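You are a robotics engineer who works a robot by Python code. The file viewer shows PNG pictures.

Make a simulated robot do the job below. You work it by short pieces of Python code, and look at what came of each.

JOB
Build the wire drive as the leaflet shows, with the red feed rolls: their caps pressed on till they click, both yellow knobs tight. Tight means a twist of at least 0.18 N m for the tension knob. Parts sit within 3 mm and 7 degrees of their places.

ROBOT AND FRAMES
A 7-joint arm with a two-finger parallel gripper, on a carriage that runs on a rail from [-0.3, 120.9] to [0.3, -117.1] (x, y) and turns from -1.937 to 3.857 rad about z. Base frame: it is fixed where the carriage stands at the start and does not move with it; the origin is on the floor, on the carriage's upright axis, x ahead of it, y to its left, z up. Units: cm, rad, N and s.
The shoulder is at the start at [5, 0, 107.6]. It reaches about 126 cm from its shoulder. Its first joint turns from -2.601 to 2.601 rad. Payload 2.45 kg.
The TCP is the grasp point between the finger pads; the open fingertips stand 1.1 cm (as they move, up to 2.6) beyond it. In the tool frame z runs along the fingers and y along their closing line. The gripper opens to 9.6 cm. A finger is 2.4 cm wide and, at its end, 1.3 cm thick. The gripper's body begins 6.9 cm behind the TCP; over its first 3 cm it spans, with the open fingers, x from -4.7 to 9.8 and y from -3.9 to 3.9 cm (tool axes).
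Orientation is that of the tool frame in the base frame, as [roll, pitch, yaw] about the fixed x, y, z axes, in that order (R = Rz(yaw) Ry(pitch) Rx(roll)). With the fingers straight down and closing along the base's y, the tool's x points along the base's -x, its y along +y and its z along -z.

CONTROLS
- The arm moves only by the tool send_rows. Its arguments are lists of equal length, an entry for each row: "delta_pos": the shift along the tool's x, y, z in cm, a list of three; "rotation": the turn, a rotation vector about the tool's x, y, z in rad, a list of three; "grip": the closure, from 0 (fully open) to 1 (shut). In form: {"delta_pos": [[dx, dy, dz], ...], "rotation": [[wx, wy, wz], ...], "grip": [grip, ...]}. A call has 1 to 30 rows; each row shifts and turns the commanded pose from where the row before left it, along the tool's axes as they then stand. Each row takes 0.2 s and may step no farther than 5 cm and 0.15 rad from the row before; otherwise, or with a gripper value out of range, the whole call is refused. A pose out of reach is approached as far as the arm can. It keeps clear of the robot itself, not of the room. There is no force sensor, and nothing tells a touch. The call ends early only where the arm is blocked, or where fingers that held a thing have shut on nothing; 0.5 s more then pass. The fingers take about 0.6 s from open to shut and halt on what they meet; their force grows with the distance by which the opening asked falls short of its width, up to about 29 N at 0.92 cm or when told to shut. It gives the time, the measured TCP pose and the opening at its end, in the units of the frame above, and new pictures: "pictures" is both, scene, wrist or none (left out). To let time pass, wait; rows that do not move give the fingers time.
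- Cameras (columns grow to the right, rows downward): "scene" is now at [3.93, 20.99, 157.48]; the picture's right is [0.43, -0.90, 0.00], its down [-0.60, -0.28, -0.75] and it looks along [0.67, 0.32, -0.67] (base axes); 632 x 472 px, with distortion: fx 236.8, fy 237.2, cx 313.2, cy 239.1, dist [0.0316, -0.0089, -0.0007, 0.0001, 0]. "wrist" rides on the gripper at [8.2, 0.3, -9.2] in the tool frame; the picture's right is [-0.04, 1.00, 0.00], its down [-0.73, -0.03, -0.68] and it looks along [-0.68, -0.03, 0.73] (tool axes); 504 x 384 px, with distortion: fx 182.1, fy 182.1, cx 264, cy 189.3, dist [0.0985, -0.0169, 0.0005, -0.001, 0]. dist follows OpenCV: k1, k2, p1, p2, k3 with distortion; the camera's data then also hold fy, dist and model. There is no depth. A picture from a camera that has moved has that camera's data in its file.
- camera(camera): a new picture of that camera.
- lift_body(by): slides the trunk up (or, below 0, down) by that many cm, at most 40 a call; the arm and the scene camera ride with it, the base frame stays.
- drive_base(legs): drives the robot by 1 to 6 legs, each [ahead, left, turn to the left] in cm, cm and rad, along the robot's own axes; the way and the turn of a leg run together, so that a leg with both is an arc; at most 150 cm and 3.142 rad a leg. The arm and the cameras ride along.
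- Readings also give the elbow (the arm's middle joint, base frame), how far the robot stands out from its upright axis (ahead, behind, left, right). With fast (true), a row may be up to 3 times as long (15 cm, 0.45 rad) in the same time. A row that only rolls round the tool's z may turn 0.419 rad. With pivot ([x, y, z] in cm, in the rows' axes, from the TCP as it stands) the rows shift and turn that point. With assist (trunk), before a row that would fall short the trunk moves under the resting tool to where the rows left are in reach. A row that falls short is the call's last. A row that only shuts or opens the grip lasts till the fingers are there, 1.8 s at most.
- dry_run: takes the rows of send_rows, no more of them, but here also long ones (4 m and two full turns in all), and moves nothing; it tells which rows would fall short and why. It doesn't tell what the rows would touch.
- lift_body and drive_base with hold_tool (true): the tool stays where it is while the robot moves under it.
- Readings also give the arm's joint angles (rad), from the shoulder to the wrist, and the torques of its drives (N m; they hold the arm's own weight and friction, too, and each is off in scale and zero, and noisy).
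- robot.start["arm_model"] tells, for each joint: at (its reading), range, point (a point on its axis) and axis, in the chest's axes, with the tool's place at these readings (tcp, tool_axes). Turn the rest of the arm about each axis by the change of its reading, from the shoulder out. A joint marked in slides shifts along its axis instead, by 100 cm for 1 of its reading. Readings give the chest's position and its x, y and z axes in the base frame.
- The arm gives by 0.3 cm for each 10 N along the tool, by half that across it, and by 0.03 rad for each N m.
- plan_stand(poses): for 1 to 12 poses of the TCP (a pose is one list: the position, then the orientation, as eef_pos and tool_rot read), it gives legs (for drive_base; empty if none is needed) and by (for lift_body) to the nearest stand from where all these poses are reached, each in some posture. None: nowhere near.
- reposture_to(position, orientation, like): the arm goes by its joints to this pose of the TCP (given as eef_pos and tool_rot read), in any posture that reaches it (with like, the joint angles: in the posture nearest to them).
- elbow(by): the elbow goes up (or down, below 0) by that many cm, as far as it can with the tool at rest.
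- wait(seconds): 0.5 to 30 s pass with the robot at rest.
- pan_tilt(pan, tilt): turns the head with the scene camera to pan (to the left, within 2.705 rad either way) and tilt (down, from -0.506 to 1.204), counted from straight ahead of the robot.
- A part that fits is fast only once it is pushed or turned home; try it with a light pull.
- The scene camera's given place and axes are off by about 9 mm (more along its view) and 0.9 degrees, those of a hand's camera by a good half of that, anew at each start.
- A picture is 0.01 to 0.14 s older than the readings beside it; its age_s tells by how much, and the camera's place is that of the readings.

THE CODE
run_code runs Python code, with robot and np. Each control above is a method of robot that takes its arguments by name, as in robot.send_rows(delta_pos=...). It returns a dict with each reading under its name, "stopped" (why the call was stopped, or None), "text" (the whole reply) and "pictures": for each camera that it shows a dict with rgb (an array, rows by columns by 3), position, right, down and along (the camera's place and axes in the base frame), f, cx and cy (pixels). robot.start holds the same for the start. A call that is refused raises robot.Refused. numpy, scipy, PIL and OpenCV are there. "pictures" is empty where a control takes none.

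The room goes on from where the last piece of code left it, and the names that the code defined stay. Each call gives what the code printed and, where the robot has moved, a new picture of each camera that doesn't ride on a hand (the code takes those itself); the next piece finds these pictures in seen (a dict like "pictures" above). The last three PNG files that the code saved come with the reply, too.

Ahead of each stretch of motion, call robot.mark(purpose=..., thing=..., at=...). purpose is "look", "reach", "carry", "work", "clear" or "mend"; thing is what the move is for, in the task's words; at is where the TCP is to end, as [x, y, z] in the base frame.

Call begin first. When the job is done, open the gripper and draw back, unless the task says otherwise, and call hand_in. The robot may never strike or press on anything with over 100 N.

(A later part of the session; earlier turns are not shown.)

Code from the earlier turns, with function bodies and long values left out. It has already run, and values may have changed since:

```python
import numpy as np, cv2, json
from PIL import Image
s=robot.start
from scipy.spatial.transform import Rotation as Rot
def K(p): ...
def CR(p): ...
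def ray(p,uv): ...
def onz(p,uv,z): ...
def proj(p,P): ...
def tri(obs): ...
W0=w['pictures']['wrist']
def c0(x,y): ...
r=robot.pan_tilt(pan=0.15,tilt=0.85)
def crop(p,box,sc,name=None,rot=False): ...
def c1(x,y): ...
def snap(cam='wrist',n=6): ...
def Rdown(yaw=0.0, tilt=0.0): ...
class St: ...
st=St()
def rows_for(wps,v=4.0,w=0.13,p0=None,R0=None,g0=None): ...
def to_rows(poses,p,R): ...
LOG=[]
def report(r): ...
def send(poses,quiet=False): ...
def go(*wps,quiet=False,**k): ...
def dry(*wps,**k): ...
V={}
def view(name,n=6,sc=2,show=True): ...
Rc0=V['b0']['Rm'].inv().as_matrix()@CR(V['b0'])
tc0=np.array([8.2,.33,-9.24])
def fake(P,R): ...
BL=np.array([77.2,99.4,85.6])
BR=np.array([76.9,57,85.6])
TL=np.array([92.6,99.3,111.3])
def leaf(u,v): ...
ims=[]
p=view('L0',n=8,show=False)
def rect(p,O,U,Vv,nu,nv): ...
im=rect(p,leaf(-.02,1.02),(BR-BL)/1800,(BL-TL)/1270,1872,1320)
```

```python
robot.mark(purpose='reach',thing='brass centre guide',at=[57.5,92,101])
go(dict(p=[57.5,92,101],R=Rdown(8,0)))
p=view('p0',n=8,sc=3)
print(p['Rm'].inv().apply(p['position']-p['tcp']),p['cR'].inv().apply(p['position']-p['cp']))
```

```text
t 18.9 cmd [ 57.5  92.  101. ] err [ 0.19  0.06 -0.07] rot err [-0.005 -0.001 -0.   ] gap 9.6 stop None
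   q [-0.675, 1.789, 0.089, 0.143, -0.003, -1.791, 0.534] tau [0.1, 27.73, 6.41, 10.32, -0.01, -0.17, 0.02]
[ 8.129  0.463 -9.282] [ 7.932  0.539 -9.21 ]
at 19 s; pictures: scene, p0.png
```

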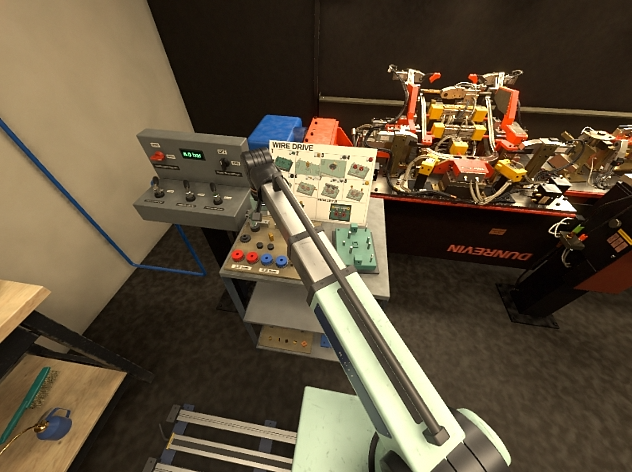

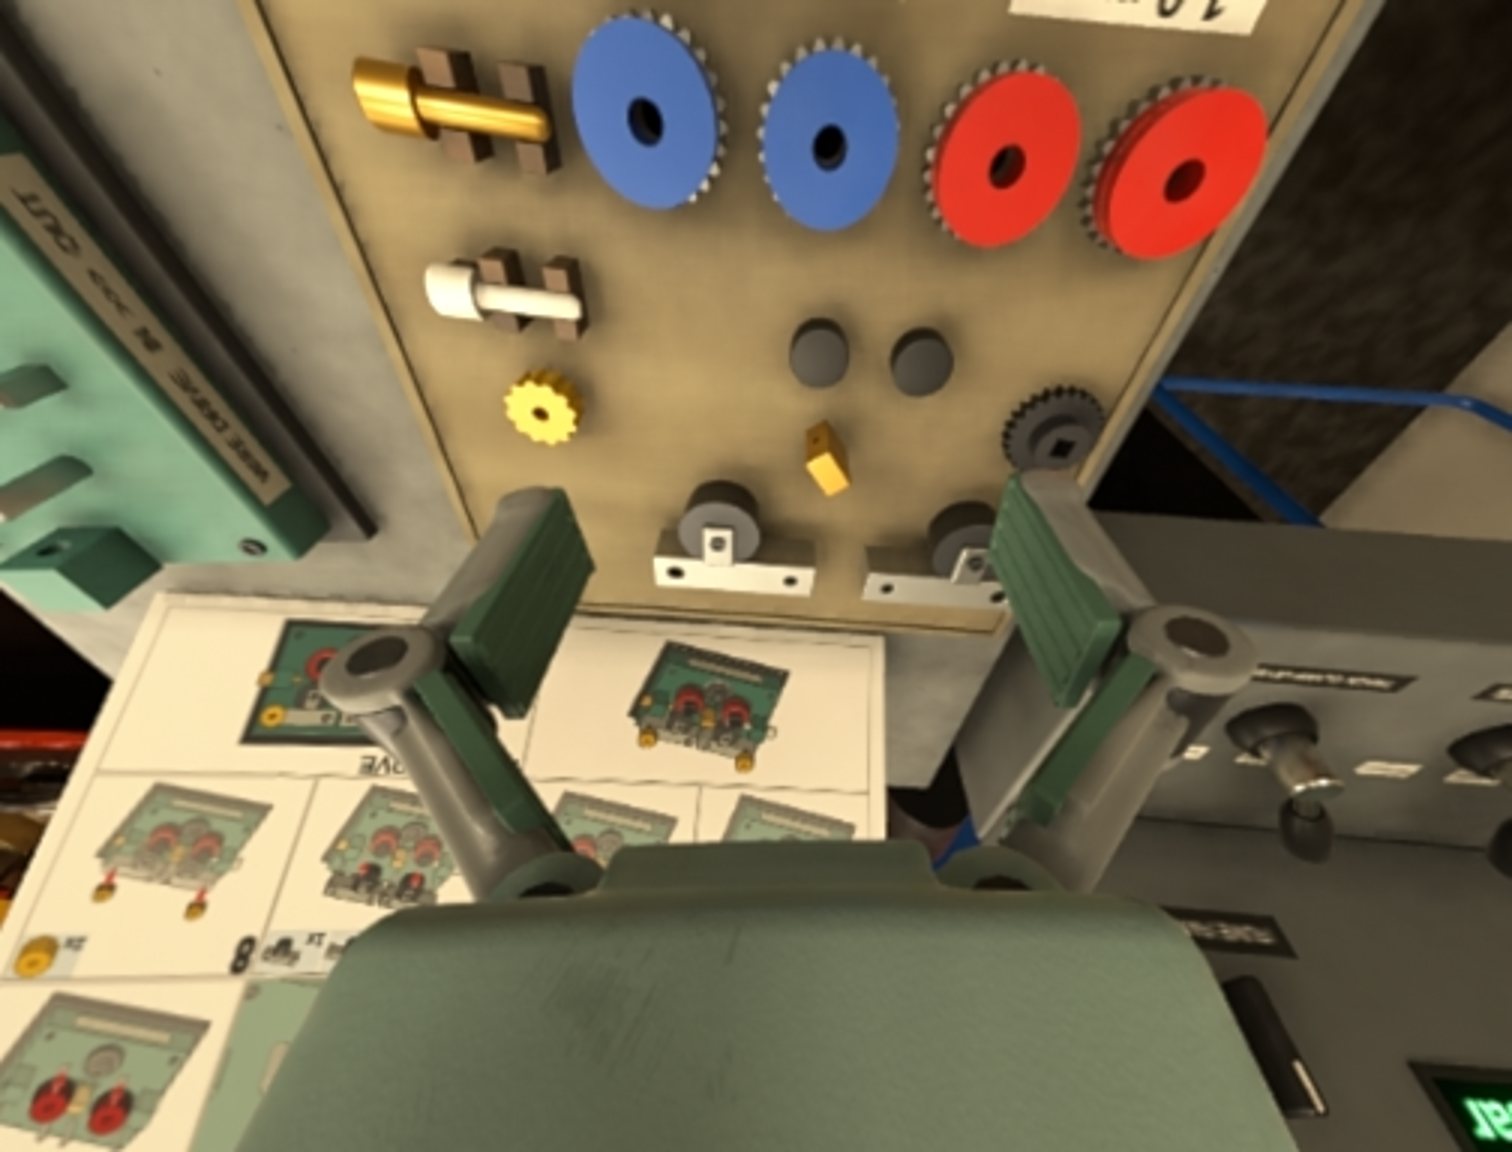

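```python
def u3(x,y): return np.array([(x+.5)/3-.5,(y+.5)/3-.5])
b0,p0=V['b0'],V['p0']
for n,a,b in [('knob',(1357,339),(540,413)),('armhole',(1368,513),(675,572)),('armaxle',(1487,468),(717,544)),('screw',(958,531),(252,547)),('leafBR',(756,590),(160,592)),('blockhole',(839,546),(55,549))]:
    print(n,*tri([(b0,u3(*a)),(p0,u3(*b))]))
def top(p,z,x0,x1,y0,y1,sc=40,name=None,grid=1.0):
    # picture: up=+x, left=+y
    im=rect(p,np.array([x1,y1,z],float),np.array([0,-1/sc,0]),np.array([-1/sc,0,0]),int((y1-y0)*sc),int((x1-x0)*sc)).copy()
    for x in np.arange(np.ceil(x0),x1,grid):
        cv2.putText(im,'%g'%x,(2,int((x1-x)*sc)+4),0,.4,(0,255,255),1)
        for y in np.arange(np.ceil(y0),y1,grid): cv2.circle(im,(int(round((y1-y)*sc)),int(round((x1-x)*sc))),1,(0,255,255),-1)
    for y in np.arange(np.ceil(y0),y1,grid): cv2.putText(im,'%g'%y,(int((y1-y)*sc)-8,12),0,.4,(0,255,255),1)
    if name: Image.fromarray(im).save(name)
    return im
top(p0,88,48,76,75,110,40,'a.png');
```

```text
knob [61.594 82.15  88.994] [array([ 0.2, -1.2]), array([0.1, 1. ])]
armhole [69.653 87.244 89.426] [array([-0.1, -0.8]), array([-0. ,  0.7])]
armaxle [66.963 89.457 90.07 ] [array([-0. , -0.9]), array([0. , 0.8])]
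screw [69.326 68.745 90.116] [array([-0.1, -0.8]), array([0. , 0.8])]
leafBR [77.105 57.919 86.206] [array([-0. , -0.2]), array([-0. ,  0.2])]
blockhole [68.944 62.85  91.425] [array([-0.1, -0.8]), array([0. , 0.9])]
at 19 s; pictures: a.png
```

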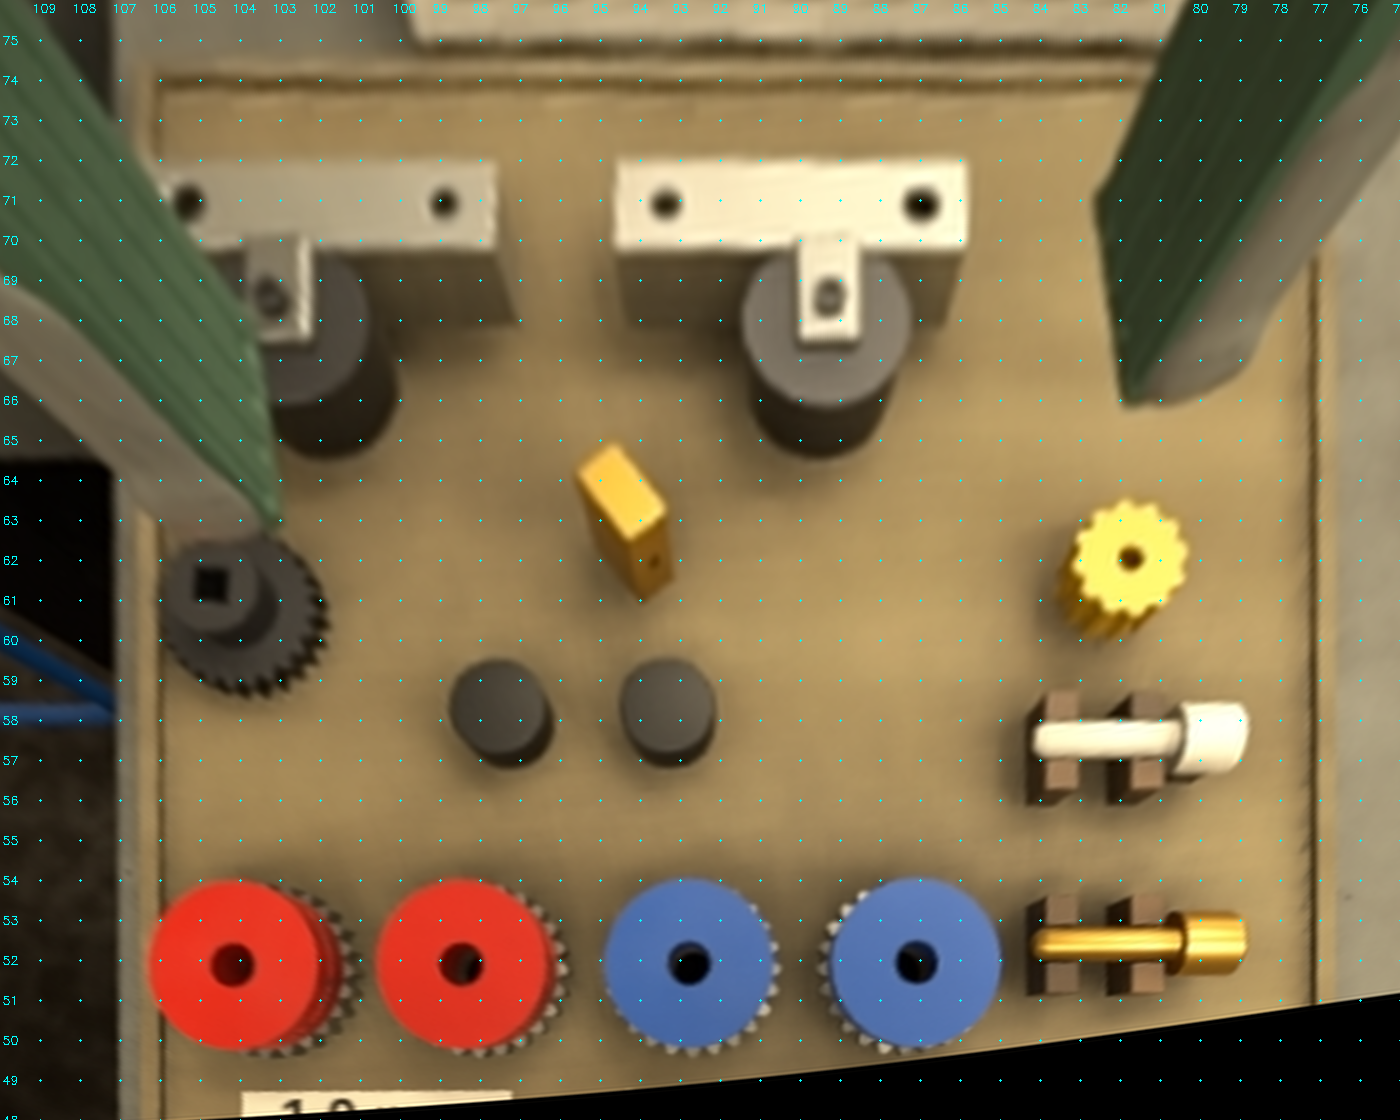

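```python
def G(gap): return 1-gap/9.6
robot.mark(purpose='reach',thing='brass centre guide',at=[62.7,94.2,94.5])
go(dict(p=[62.7,94.2,94.5],R=Rdown(38.7,0),g=G(3.0)))
p=view('p1',n=8,sc=3)
print(p['Rm'].inv().apply(p['position']-p['tcp']),p['cR'].inv().apply(p['position']-p['cp']))
```

```text
t 20.4 cmd [62.7 94.2 94.5] err [ 0.    0.12 -0.12] rot err [-0.003  0.004  0.003] gap 2.93 stop None
   q [-0.656, 1.686, 0.112, 0.164, -0.002, -1.691, -0.023] tau [-0.93, 29.69, 3.85, 6.63, -0.2, -0.14, 0.01]
[ 8.081  0.382 -9.449] [ 7.96   0.444 -9.37 ]
at 20 s; pictures: scene, p1.png
```

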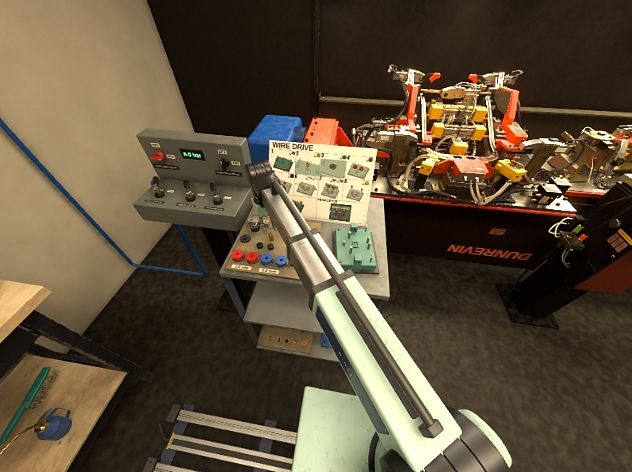

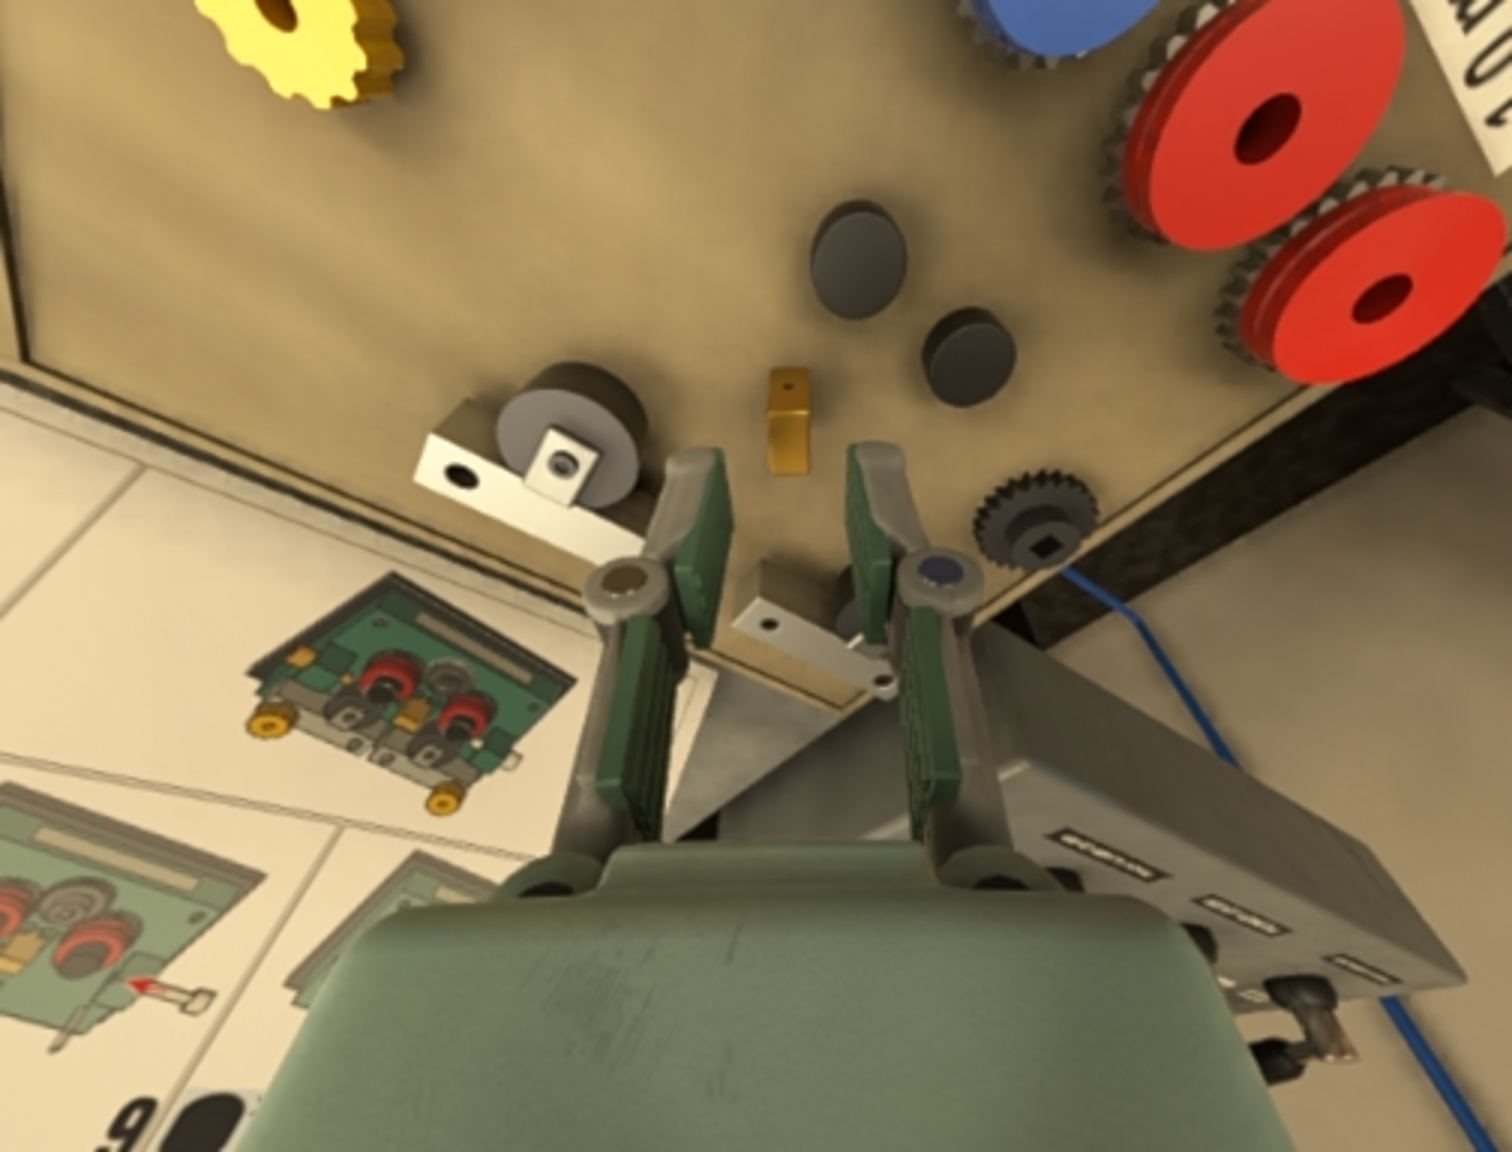

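```python
from scipy.optimize import least_squares
from scipy.ndimage import map_coordinates, gaussian_filter1d
AM=s['arm_model']
def fk(q,chest):
    P=np.array(AM['tcp'],float);R=Rot.from_matrix(np.array(AM['tool_axes']).T)
    for i in range(6,-1,-1):
        a=np.array(AM['axis'][i]);a=a/np.linalg.norm(a);d=q[i]-AM['at'][i];c=np.array(AM['point'][i])
        if AM['slides'][i]: P=P+a*d*100
        else: Q=Rot.from_rotvec(a*d);P=c+Q.apply(P-c);R=Q*R
    return P+chest,R
for (cp,cR,g,rr),n in zip(LOG,['b0','L0','p0','p1']):
    P,R=fk(rr['joint angles'],np.array(rr['chest position'])); p=V[n]
    Rcam=Rot.from_matrix(CR(p)@Rc0.T)
    print(n,'fk-cmd',P-cp,'eef-cmd',p['tcp']-cp,'cam-cmd',p['position']-Rcam.apply(tc0)-cp,'| rot',(R*cR.inv()).as_rotvec()*1e3,(p['Rm']*cR.inv()).as_rotvec()*1e3,(Rcam*cR.inv()).as_rotvec()*1e3)
def pj(p,P):
    c=(np.atleast_2d(P)-p['position'])@(p['M'] if 'M' in p else CR(p)); x=c[:,0]/c[:,2];y=c[:,1]/c[:,2];k1,k2,p1,p2,k3=p['dist'];r2=x*x+y*y;f=1+k1*r2+k2*r2*r2
    return np.c_[(x*f+2*p1*x*y+p2*(r2+2*x*x))*p['f']+p['cx'],(y*f+p1*(r2+2*y*y)+2*p2*x*y)*p['fy']+p['cy']]
def edges(p,uv,nr,w=2.5,thr=6):
    t=np.arange(-w-1,w+1.01,.25); X=uv[:,None,:]+t[None,:,None]*nr[:,None,:]
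    im=p['rgb'].astype(float)
    pr=np.stack([map_coordinates(im[...,c],[X[...,1],X[...,0]],order=3,mode='nearest') for c in range(3)],-1)
    g=np.linalg.norm(gaussian_filter1d(pr,1.5,axis=1,order=1),axis=2)*4
    gg=g*np.exp(-.5*(t/(w*1.2))**2); gg[:,abs(t)>w]=0
    k=np.clip(gg.argmax(1),1,len(t)-2); i=np.arange(len(uv))
    for _ in range(3):
        k=np.clip(k+np.where(g[i,k+1]>g[i,k],1,np.where(g[i,k-1]>g[i,k],-1,0)),1,len(t)-2)
    a,b,c=g[i,k-1],g[i,k],g[i,k+1]; d=t[k]+.25*.5*(a-c)/np.minimum(a-2*b+c,-1e-9)
    ok=(b>thr)&(b>=a)&(b>=c)&(uv[:,0]>2)&(uv[:,0]<im.shape[1]-3)&(uv[:,1]>2)&(uv[:,1]<im.shape[0]-3)
    return uv+d[:,None]*nr,ok
def circ(C,r,a0=0,a1=360,n=40,U=(1,0,0),W=(0,1,0)):
    a=np.radians(np.linspace(a0,a1,n,endpoint=(a1-a0)<360))[:,None];U=np.array(U,float);W=np.array(W,float)
    return np.array(C)+r*(np.cos(a)*U+np.sin(a)*W),-np.sin(a)*U+np.cos(a)*W
def seg(A,B,n=10,m=.12):
    A=np.array(A,float);B=np.array(B,float);t=np.linspace(m,1-m,n)[:,None];return A+(B-A)*t,np.tile((B-A)/np.linalg.norm(B-A),(n,1))
def cat(*cs): return np.vstack([c[0] for c in cs]),np.vstack([c[1] for c in cs])
def pn(p,c):
    uv=pj(p,c[0]);d=pj(p,c[0]+.01*c[1])-uv;d/=np.linalg.norm(d,axis=1)[:,None];return uv,np.c_[d[:,1],-d[:,0]]
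def fit(ps,model,x0,ws=(3,2,1.5),prior=None,thr=6):
    if isinstance(ps,dict): ps=[ps]
    x=np.array(x0,float);xi=x.copy()
    for w in ws:
        D=[]
        for p in ps:
            uv,nr=pn(p,model(x,p));e,ok=edges(p,uv,nr,w,thr);D.append((p,e,nr,ok))
        def f(x):
            o=[((pj(p,model(x,p)[0])-e)*nr).sum(1)[ok] for p,e,nr,ok in D]
            return np.concatenate(o+[(x-xi)/(np.array(prior) if prior is not None else 1e3)*.3])
        so=least_squares(f,x,loss='cauchy',f_scale=.3);x=so.x
    fit.D=D;fit.res=np.median(abs(so.fun[:-len(x)]));fit.n=len(so.fun)-len(x)
    return x
def overlay(p,cs,sc=8,pad=12,name=None,box=None):
    uv=np.vstack([pj(p,c[0] if isinstance(c,tuple) else c) for c in cs])
    if box is None: box=[int(uv[:,0].min()-pad),int(uv[:,1].min()-pad),int(uv[:,0].max()+pad),int(uv[:,1].max()+pad)]
    im=np.array(crop(p,tuple(box),sc))
    for u,v in uv: cv2.circle(im,(int(round((u-box[0]+.5)*sc-.5)),int(round((v-box[1]+.5)*sc-.5))),1,(0,255,255),-1)
    if name: Image.fromarray(im).save(name)
    return im
def sheet(ims,name,W=1500):
    x=y=h=0;pos=[]
    for im in ims:
        if x+im.shape[1]>W and x>0: x=0;y+=h;h=0
        pos.append((x,y));x+=im.shape[1]+3;h=max(h,im.shape[0]+3)
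    o=Image.new('RGB',(max(px+im.shape[1] for (px,_),im in zip(pos,ims)),y+h))
    for im,q in zip(ims,pos): o.paste(Image.fromarray(im),q)
    o.save(name)
OBS={}  # (view,point)->pixel
def addc(vn,name,uv,z,r,ims=None,ws=(2.5,1.5,1.2),p=None):
    p=p or V[vn];C=onz(p,uv,z);m=lambda x,p:circ([x[0],x[1],z],x[2]);x=fit(p,m,[C[0],C[1],r],ws)
    OBS[vn,name]=pj(p,[x[0],x[1],z])[0];print(vn,name,x,'res %.2f n %d'%(fit.res,fit.n))
    if ims is not None: ims.append(overlay(p,[m(x,p)],sc=6 if r<1.3 else 2,pad=6))
ims=[]
for a in [('b0','knob2',(1357,339),89,.3),('p0','knob2',(540,413),89,.3),
 ('b0','A1s',(1368,513),89.4,.4),('p0','A1s',(675,572),89.4,.4),('p1','A1s',(461,476),89.4,.4),
 ('p0','A2p',(886,588),89.4,.35),('p1','A2p',(769,624),89.4,.35),
 ('b0','A1x',(1487,468),90,.4),('p0','A1x',(717,544),90,.4),('p1','A1x',(563,465),90,.4),
 ('b0','scrF',(958,531),90.1,.42),('p0','scrF',(252,547),90.1,.42),
 ('p0','cap1',(820,357),88.3,1.1),('p1','cap1',(858,265),88.3,1.1),('p0','cap2',(922,367),88.3,1.1),('p1','cap2',(971,363),88.3,1.1),
 ('p0','red1',(1007,166),89,2),('p1','red1',(1268,128),89,2),('p0','red2',(1184,180),89,2),('p1','red2',(1382,299),89,2)]:
    addc(a[0],a[1],u3(*a[2]),a[3],a[4],ims)
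sheet(ims,'a.png')
```

```text
b0 fk-cmd [ 0.059 -0.046 -0.164] eef-cmd [ 0.11 -0.06 -0.1 ] cam-cmd [0.239 0.034 0.02 ] | rot [-2.465 -2.467 -0.79 ] [-4.593 -0.996 -1.595] [-4.593 -0.996 -1.595]
L0 fk-cmd [ 0.21   0.078 -0.016] eef-cmd [0.17 0.15 0.02] cam-cmd [ 0.256  0.068 -0.079] | rot [-2.854 -0.061  2.56 ] [-4.05  -2.313  0.432] [-2.52  2.72 -1.84]
p0 fk-cmd [ 0.192 -0.075 -0.109] eef-cmd [ 0.19  0.06 -0.07] cam-cmd [ 0.202  0.205 -0.064] | rot [-3.596 -0.218  0.749] [-4.548 -0.639 -0.034] [-3.771  3.748 -0.511]
p1 fk-cmd [ 0.118  0.079 -0.128] eef-cmd [ 0.    0.12 -0.12] cam-cmd [0.084 0.152 0.062] | rot [-4.672  2.812  3.353] [-2.67   4.269  3.149] [-8.985  3.737 -0.628]
b0 knob2 [61.7   82.186  0.312] res 0.03 n 40
p0 knob2 [61.487 82.175  0.283] res 0.05 n 40
b0 A1s [69.841 87.411  0.412] res 0.10 n 40
p0 A1s [69.546 87.259  0.392] res 0.06 n 40
p1 A1s [69.823 87.099  0.438] res 0.06 n 40
p0 A2p [69.573 98.443  0.301] res 0.05 n 40
p1 A2p [69.833 98.389  0.327] res 0.04 n 40
b0 A1x [66.986 89.45   0.536] res 0.29 n 38
p0 A1x [66.844 89.47   0.422] res 0.18 n 40
p1 A1x [67.097 89.314  0.431] res 0.27 n 40
b0 scrF [69.52  68.8    0.506] res 0.12 n 40
p0 scrF [69.184 68.833  0.511] res 0.24 n 39
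p0 cap1 [58.288 93.315  1.181] res 0.14 n 40
p1 cap1 [58.462 93.228  1.184] res 0.15 n 40
p0 cap2 [58.245 97.507  1.186] res 0.13 n 40
p1 cap2 [58.426 97.425  1.189] res 0.09 n 40
p0 red1 [51.804 98.16   2.029] res 0.12 n 40
p1 red1 [51.829 98.154  2.049] res 0.10 n 32
p0 red2 [ 51.781 103.607   2.018] res 0.08 n 39
p1 red2 [ 51.802 103.69    2.054] res 0.19 n 38
at 20 s; pictures: a.png
```

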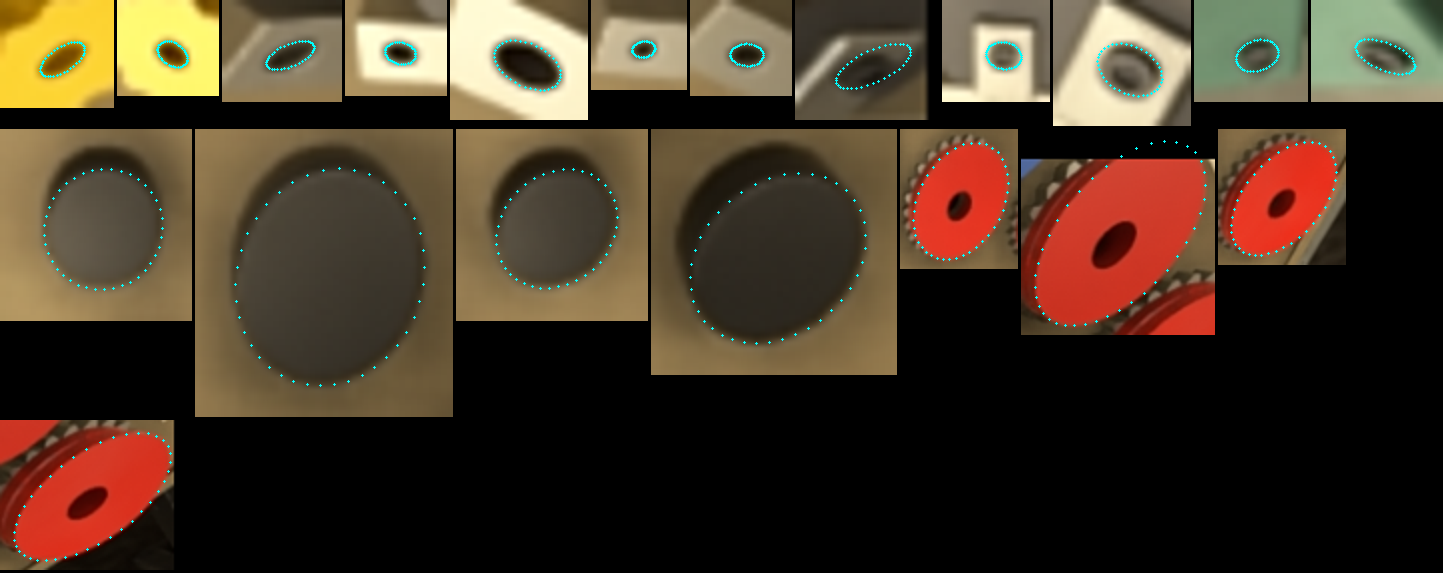

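```python
for k in [k for k in OBS if k[1]=='A1x']: del OBS[k]
def meanpose(p,rr):
    P,R=fk(rr['joint angles'],np.array([-0.04,49.79,rr['chest position'][2]]));Rcam=Rot.from_matrix(CR(p)@Rc0.T)
    p['P0']=(P+p['tcp']+p['position']-Rcam.apply(tc0))/3; p['R0']=Rot.concatenate([R,p['Rm'],Rcam]).mean()
for (cp,cR,g,rr),n in zip(LOG,['b0','L0','p0','p1']): meanpose(V[n],rr); print(rr['chest position'],rr['robot x, y, heading'])
_view=view
def view(name,n=6,sc=3,show=True):
    p=_view(name,n,sc,show); meanpose(p,st.r); print('  mean-cmd',p['P0']-st.p,(p['R0']*st.R.inv()).as_rotvec()*1e3); return p
HE=dict(t=tc0.copy(),M=Rc0.copy())
def setcam(p,pos,M):
    q=dict(p);q['position']=pos;q['M']=M;q['right'],q['down'],q['along']=M.T;return q
def tv(vn): return setcam(V[vn],HE['t'],HE['M'])
def wv(vn):
    p=V[vn];P,R=p.get('P',p['P0']),p.get('R',p['R0']);q=setcam(p,P+R.apply(HE['t']),R.as_matrix()@HE['M']);q['name']=vn;return q
def onplane(p,uv,O,N):
    o,d=ray(p,uv);N=np.array(N,float);return o+d*((np.array(O)-o)@N)/(d@N)
ims=[];FING={}
def addf(vn,l,r_):
    for sg,uv in ((-1,l),(1,r_)):
        p=tv(vn);C=onplane(p,uv,[1.4,0,0],[1,0,0]);m=lambda x,p:circ([1.4,x[0],x[1]],x[2],U=(0,1,0),W=(0,0,1));x=fit(p,m,[C[1],C[2],.42]);print(vn,sg,x,fit.res,V[vn]['gap'])
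        FING[vn,sg]=pj(p,[1.4,x[0],x[1]])[0];ims.append(overlay(p,[m(x,p)],6))
addf('p0',u3(377,657),u3(1197,634));addf('p1',u3(624,578),u3(940,569))
sheet(ims+[np.array(crop(V['p0'],(135,150,215,250),7)),np.array(crop(V['b0'],(315,150,395,250),7)),np.array(crop(V['p1'],(210,110,320,225),7))],'a.png')
```

```text
[-0.04, 49.79, 107.57] [-0.28, 50.02, -0.001]
[-0.04, 49.79, 107.57] [-0.28, 50.02, -0.001]
[-0.05, 49.79, 107.57] [-0.29, 50.02, -0.001]
[-0.05, 49.79, 107.57] [-0.28, 50.02, -0.001]
p0 -1 [-6.393 -3.615  0.389] 0.14464153340614805 9.6
p0 1 [ 6.137 -3.653  0.394] 0.13214554887280838 9.6
p1 -1 [-2.987 -2.054  0.378] 0.18165907106724125 2.93
p1 1 [ 2.716 -2.058  0.377] 0.12433504027550413 2.93
at 20 s; pictures: a.png
```

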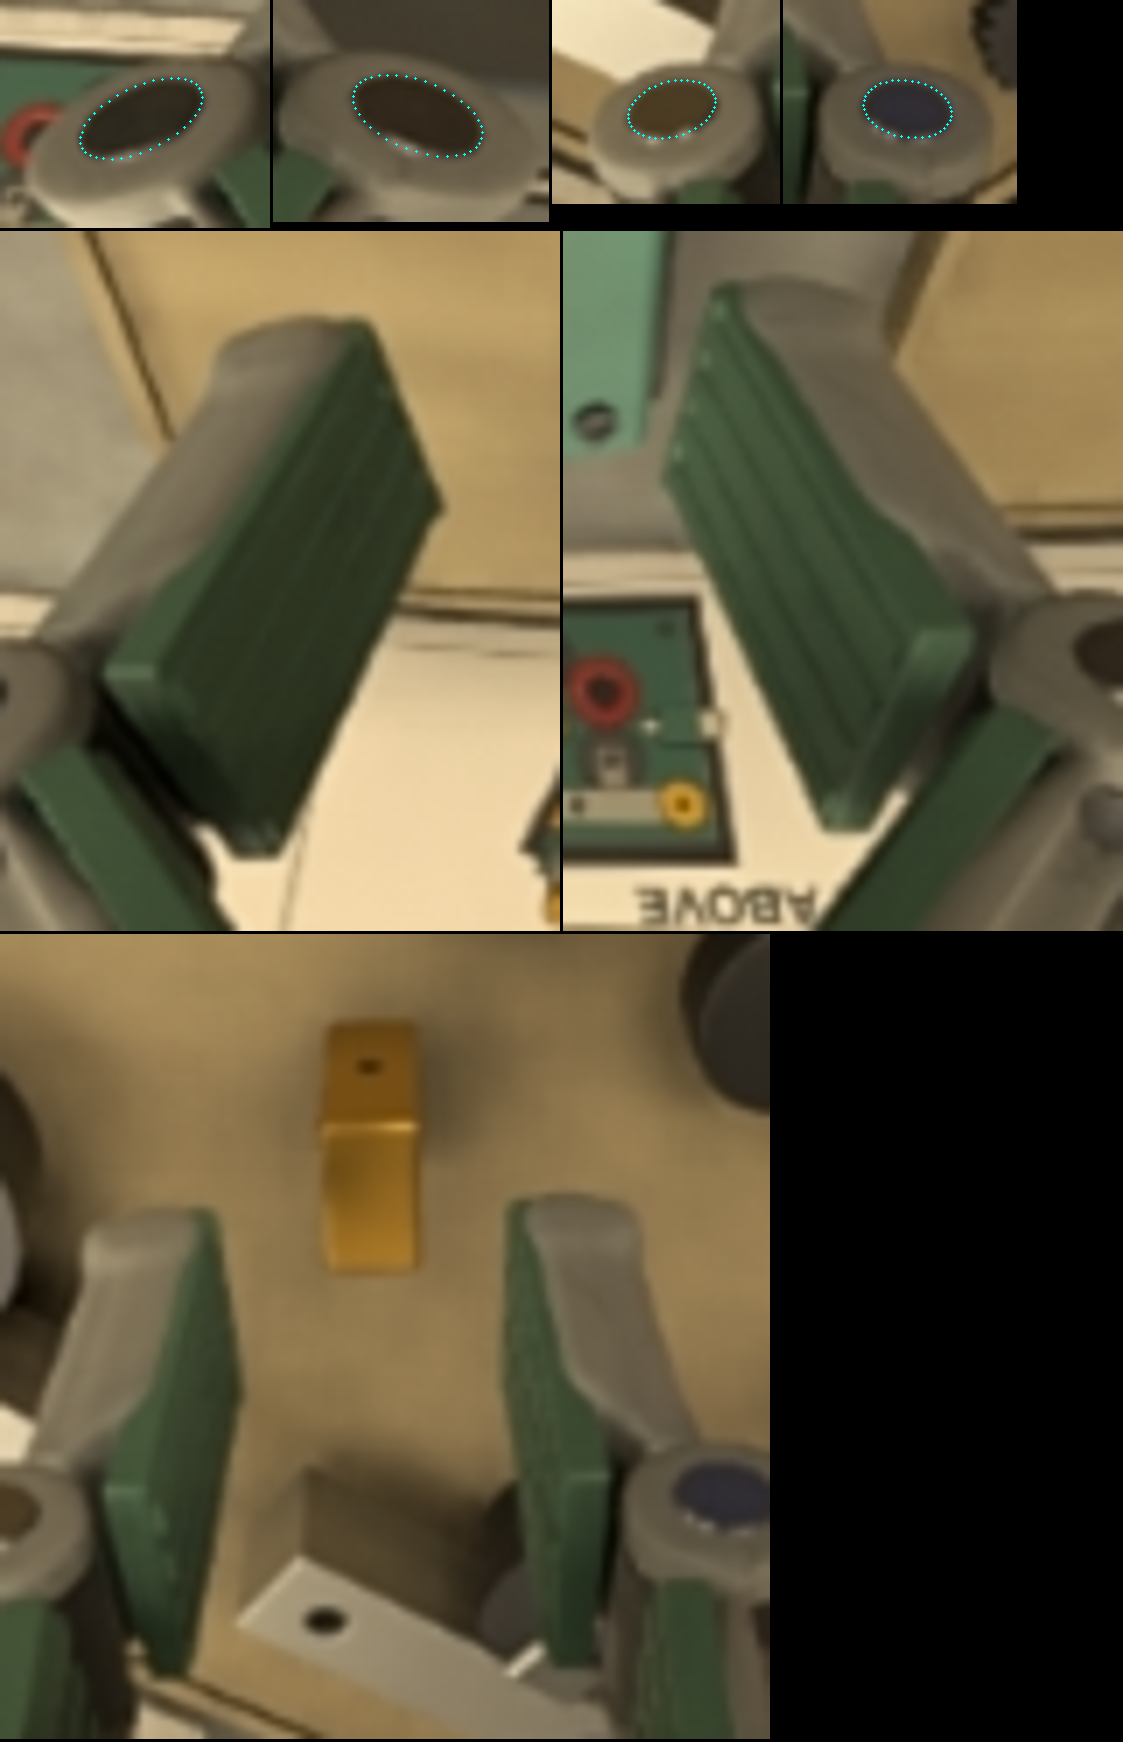

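```python
PAD={(-1,1,0):(186.9,162.5),(-1,-1,0):(197.9,189.4),(-1,1,1):(157.4,212.5),(-1,-1,1):(174.5,238.8),(1,1,0):(336.1,157.5),(1,-1,0):(328.6,185.4),(1,1,1):(365.5,207.2),(1,-1,1):(351.6,235.1)}
for k,uv in PAD.items(): print(k,onplane(tv('p0'),uv,[0,4.8*k[0]-.13,0],[0,1,0]))
PT={};EQZ=[('cap1','cap2'),('red1','red2'),('A1s','A2p')]
def BA(verbose=True):
    cnt={}
    for v,n in OBS: cnt.setdefault(n,[]).append(v)
    names=[n for n in cnt if len(cnt[n])>1]; vs=sorted({v for v,n in OBS if n in names})
    for n in names:
        if n not in PT: PT[n]=tri([(wv(v),OBS[v,n]) for v in cnt[n]])[0]
    fv=sorted({k[0] for k in FING})
    x0=np.r_[np.zeros(6),1.4,1.4,1.1,1.1,1.2,-3.8,np.zeros(6*len(vs)),np.concatenate([PT[n] for n in names]),np.concatenate([[V[v]['gap']/2,-2.5] for v in fv])]
    iv=12;ip=iv+6*len(vs);jf=ip+3*len(names)
    idx={v:[i for i,n in enumerate(names) if (v,n) in OBS] for v in vs};ob={v:np.array([OBS[v,names[i]] for i in idx[v]]) for v in vs}
    def f(x,detail=False):
        t=tc0+x[:3];M=Rot.from_rotvec(x[3:6]).as_matrix()@Rc0;X=x[ip:jf].reshape(-1,3);o=[x[:3]/.35,x[3:6]/.007];det={}
        for i,v in enumerate(vs):
            d=x[iv+6*i:iv+6*i+6];p=V[v];R=Rot.from_rotvec(d[3:])*p['R0'];q=setcam(p,p['P0']+d[:3]+R.apply(t),R.as_matrix()@M)
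            e=pj(q,X[idx[v]])-ob[v];det[v]=e;o+=[e.ravel()/.2,d[:3]/.06,d[3:]/.002]
        q=setcam(V['b0'],t,M)
        for i,v in enumerate(fv):
            h,z=x[jf+2*i:jf+2*i+2];o.append([(h-V[v]['gap']/2)/.05])
            for sg in (-1,1): o.append((pj(q,[x[6],sg*(h+x[7]),z])[0]-FING[v,sg])/.3)
        for (sy,sx,k),uv in PAD.items(): o.append((pj(q,[sx*x[8+2*k],sy*4.8,x[9+2*k]])[0]-uv)/1.0)
        o.append([(x[9]-1.1)/.1])
        for g in EQZ:
            zz=np.array([X[names.index(n),2] for n in g if n in names])
            if len(zz)>1:o.append((zz-zz.mean())/.02)
        return det if detail else np.concatenate(o)
    so=least_squares(f,x0,loss='soft_l1',f_scale=1.5,x_scale='jac');x=so.x;sd=np.sqrt(np.diag(np.linalg.pinv(so.jac.T@so.jac)))
    HE['t']=tc0+x[:3];HE['M']=Rot.from_rotvec(x[3:6]).as_matrix()@Rc0
    print('HE',HE['t'],'+-',sd[:3],'rot mrad',x[3:6]*1e3,'+-',sd[3:6]*1e3,'finger',x[6:12])
    det=f(x,True)
    for i,v in enumerate(vs):
        d=x[iv+6*i:iv+6*i+6];V[v]['P']=V[v]['P0']+d[:3];V[v]['R']=Rot.from_rotvec(d[3:])*V[v]['R0'];e=np.linalg.norm(det[v],axis=1)
        if verbose: print(v,d[:3],d[3:]*1e3,'n',len(e),'rms %.2f'%np.sqrt((e**2).mean()),[(names[j],round(ee,1)) for j,ee in zip(idx[v],e) if ee>.5])
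    for i,n in enumerate(names):
        PT[n]=x[ip+3*i:ip+3*i+3]
        if verbose: print('  ',n,PT[n])
BA()
```

```text
(-1, 1, 0) [ 1.459 -4.93   0.782]
(-1, -1, 0) [-0.955 -4.93   0.807]
(-1, 1, 1) [ 1.581 -4.93  -3.506]
(-1, -1, 1) [-0.621 -4.93  -3.539]
(1, 1, 0) [1.497 4.67  0.742]
(1, -1, 0) [-0.839  4.67   0.697]
(1, 1, 1) [ 1.688  4.67  -3.616]
(1, -1, 1) [-0.532  4.67  -3.625]
HE [ 7.731  0.463 -8.887] +- [0.058 0.04  0.126] rot mrad [2.322 7.165 0.143] +- [2.293 4.795 2.484] finger [ 1.139  1.316  1.161  1.076  1.135 -3.117]
b0 [0.003 0.006 0.002] [ 0.22   0.009 -0.108] n 3 rms 0.02 []
p0 [0.008 0.072 0.018] [ 0.656 -0.407  0.847] n 8 rms 0.06 []
p1 [-0.012 -0.085 -0.02 ] [-0.427  0.201 -0.528] n 6 rms 0.04 []
   knob2 [61.904 82.191 88.489]
   A1s [69.972 87.322 88.898]
   A2p [69.931 98.537 88.899]
   scrF [69.658 68.803 89.62 ]
   cap1 [58.646 93.393 87.837]
   cap2 [58.599 97.573 87.834]
   red1 [52.117 98.139 88.815]
   red2 [ 52.087 103.525  88.819]
at 20 s; pictures: none, as the robot has not moved
```

```python
def rz(a): a=np.radians(a);return np.array([[np.cos(a),-np.sin(a),0],[np.sin(a),np.cos(a),0],[0,0,1]])
def guide(x,p):
    cx,cy,zt,a,l,w_,zb=x;R=rz(a);c=lambda i,j,z:np.array([cx,cy,0])+R@[i*l/2,j*w_/2,z]
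    cs=[seg(c(-1,-1,zt),c(-1,1,zt),6,.2),seg(c(1,-1,zt),c(1,1,zt),6,.2),seg(c(-1,-1,zt),c(1,-1,zt)),seg(c(-1,1,zt),c(1,1,zt)),seg(c(-1,-1,zb),c(-1,1,zb),6,.2),seg(c(-1,-1,zb),c(-1,-1,zt))]
    if p['name']=='p0': cs+=[seg(c(-1,1,zb),c(1,1,zb)),seg(c(1,1,zb),c(1,1,zt))]
    else: cs+=[seg(c(-1,1,zb),c(-1,1,zt))]
    return cat(*cs)
C,e=tri([(wv('p0'),u3(828,472)),(wv('p1'),u3(790,444))]);print(C,e)
Cb,e=tri([(wv('p0'),u3(817,425)),(wv('p1'),u3(790,367))]);print(Cb,e)
ps=[wv('p0'),wv('p1')]
xg=fit(ps,guide,[C[0],C[1],C[2],38.7,1.9,1.1,Cb[2]],ws=(2,1.5,1));print(xg,fit.res)
sheet([overlay(p,[guide(xg,p)],10) for p in ps],'a.png')
top(wv('b0'),89.5,51,73,54,71,60,'b.png');
crop(V['b0'],(250,110,330,160),16,'c.png');
```

```text
[62.79  94.31  89.444] [array([0.2, 0.4]), array([-0. , -0.7])]
[62.054 93.758 86.6  ] [array([-0.2, -0.2]), array([0.1, 0.4])]
[62.746 94.265 89.601 39.271  1.92   1.149 86.717] 0.1308240088123832
at 20 s; pictures: a.png, b.png, c.png
```

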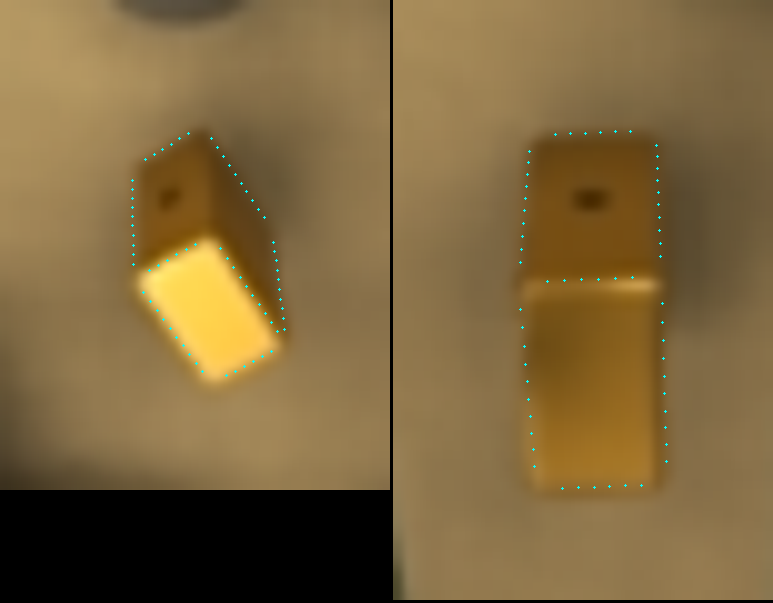

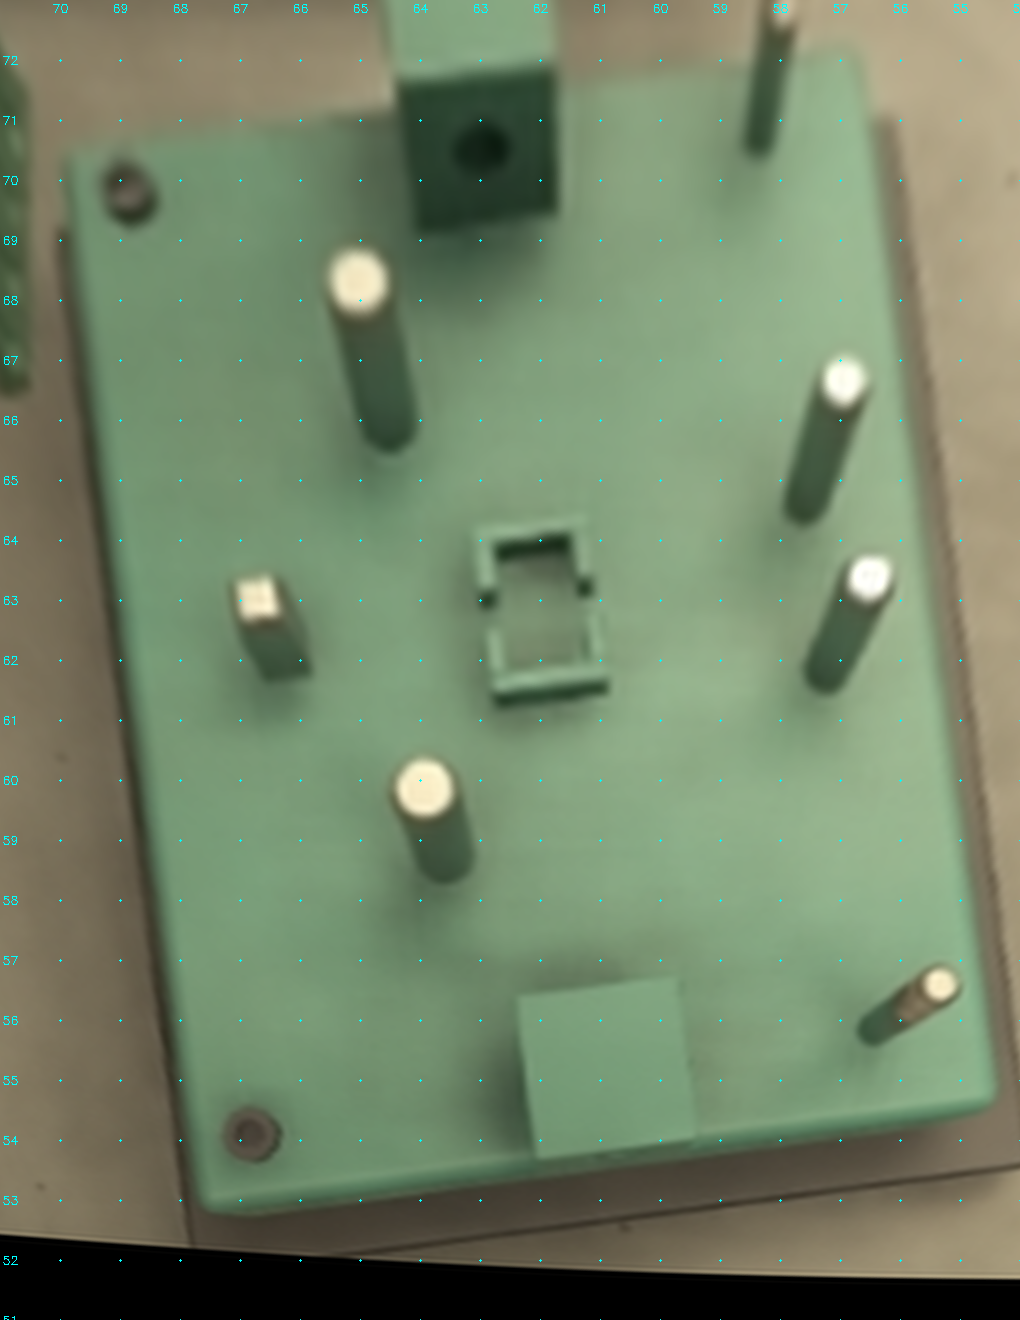

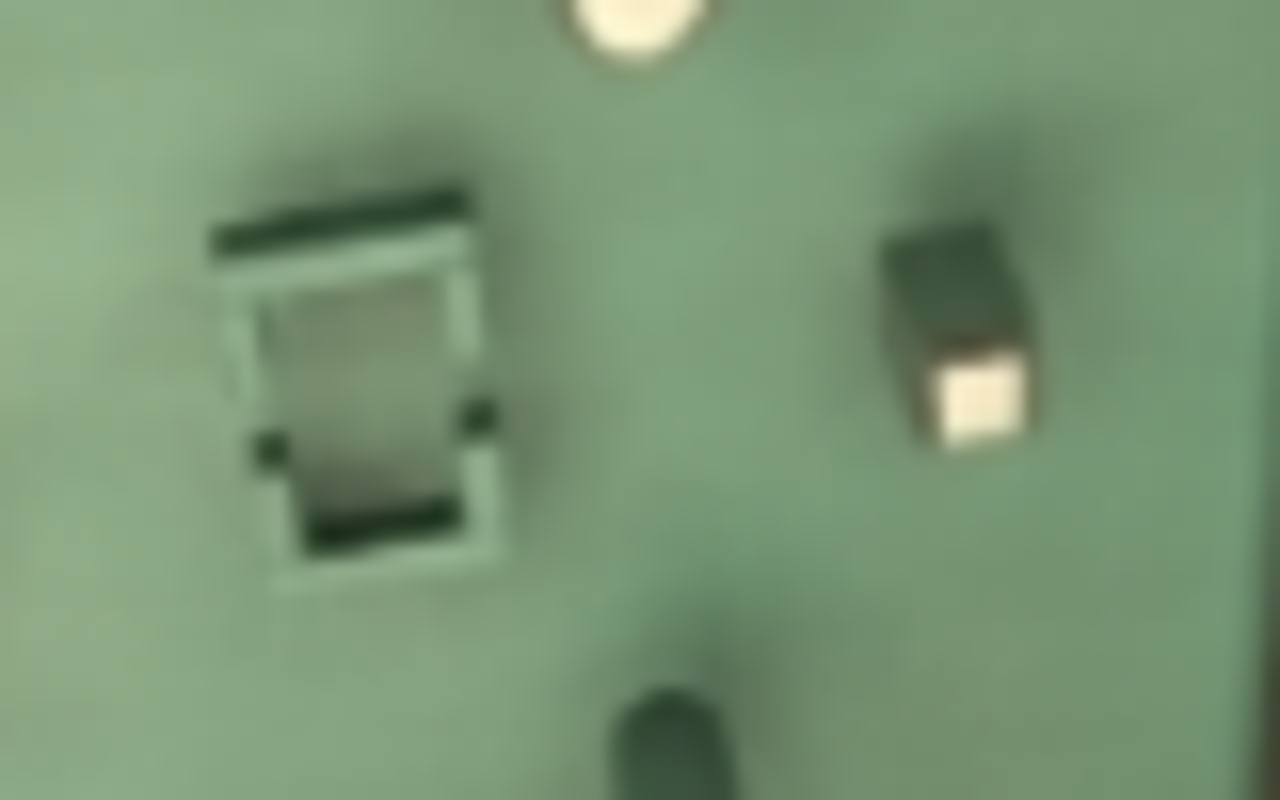

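```python
st.dp=np.zeros(3);st.dR=Rot.identity()
def sync(vn):
    p=V[vn];st.dp=p.get('P',p['P0'])-p['cp'];st.dR=p.get('R',p['R0'])*p['cR'].inv();print('offset',st.dp,st.dR.as_rotvec()*1e3)
def T(P,yaw=None,tilt=0,R=None,**k):
    d=dict(p=np.array(P,float)-st.dp,**k)
    if yaw is not None: R=Rdown(yaw,tilt)
    if R is not None: d['R']=st.dR.inv()*R
    return d
sync('p1')
robot.mark(purpose='reach',thing='brass centre guide',at=[62.76,94.28,90.5])
go(T([62.76,94.28,90.5],39.2,v=1.5))
go(dict(g=1.0))
p=view('g1',show=False);crop(p,(180,90,350,240),7,'a.png');
```

```text
offset [ 0.059  0.032 -0.082] [-5.868  3.809  1.43 ]
t 21.7 cmd [62.701 94.248 90.582] err [ 0.179  0.022 -0.052] rot err [-0.003 -0.001  0.002] gap 2.93 stop None
   q [-0.654, 1.634, 0.108, 0.161, 0.0, -1.627, -0.03] tau [-0.19, 30.01, 2.51, 4.47, -0.15, -0.22, 0.04]
t 22.4 cmd [62.701 94.248 90.582] err [ 0.059  0.122 -0.082] rot err [-0.003 -0.001  0.002] gap 1.19 stop None
   q [-0.656, 1.634, 0.108, 0.161, 0.0, -1.627, -0.03] tau [-0.38, 30.31, 2.37, 4.27, -0.09, -0.27, 0.05]
  mean-cmd [ 0.046  0.062 -0.034] [-2.602 -0.959  1.661]
at 22 s; pictures: scene, a.png
```

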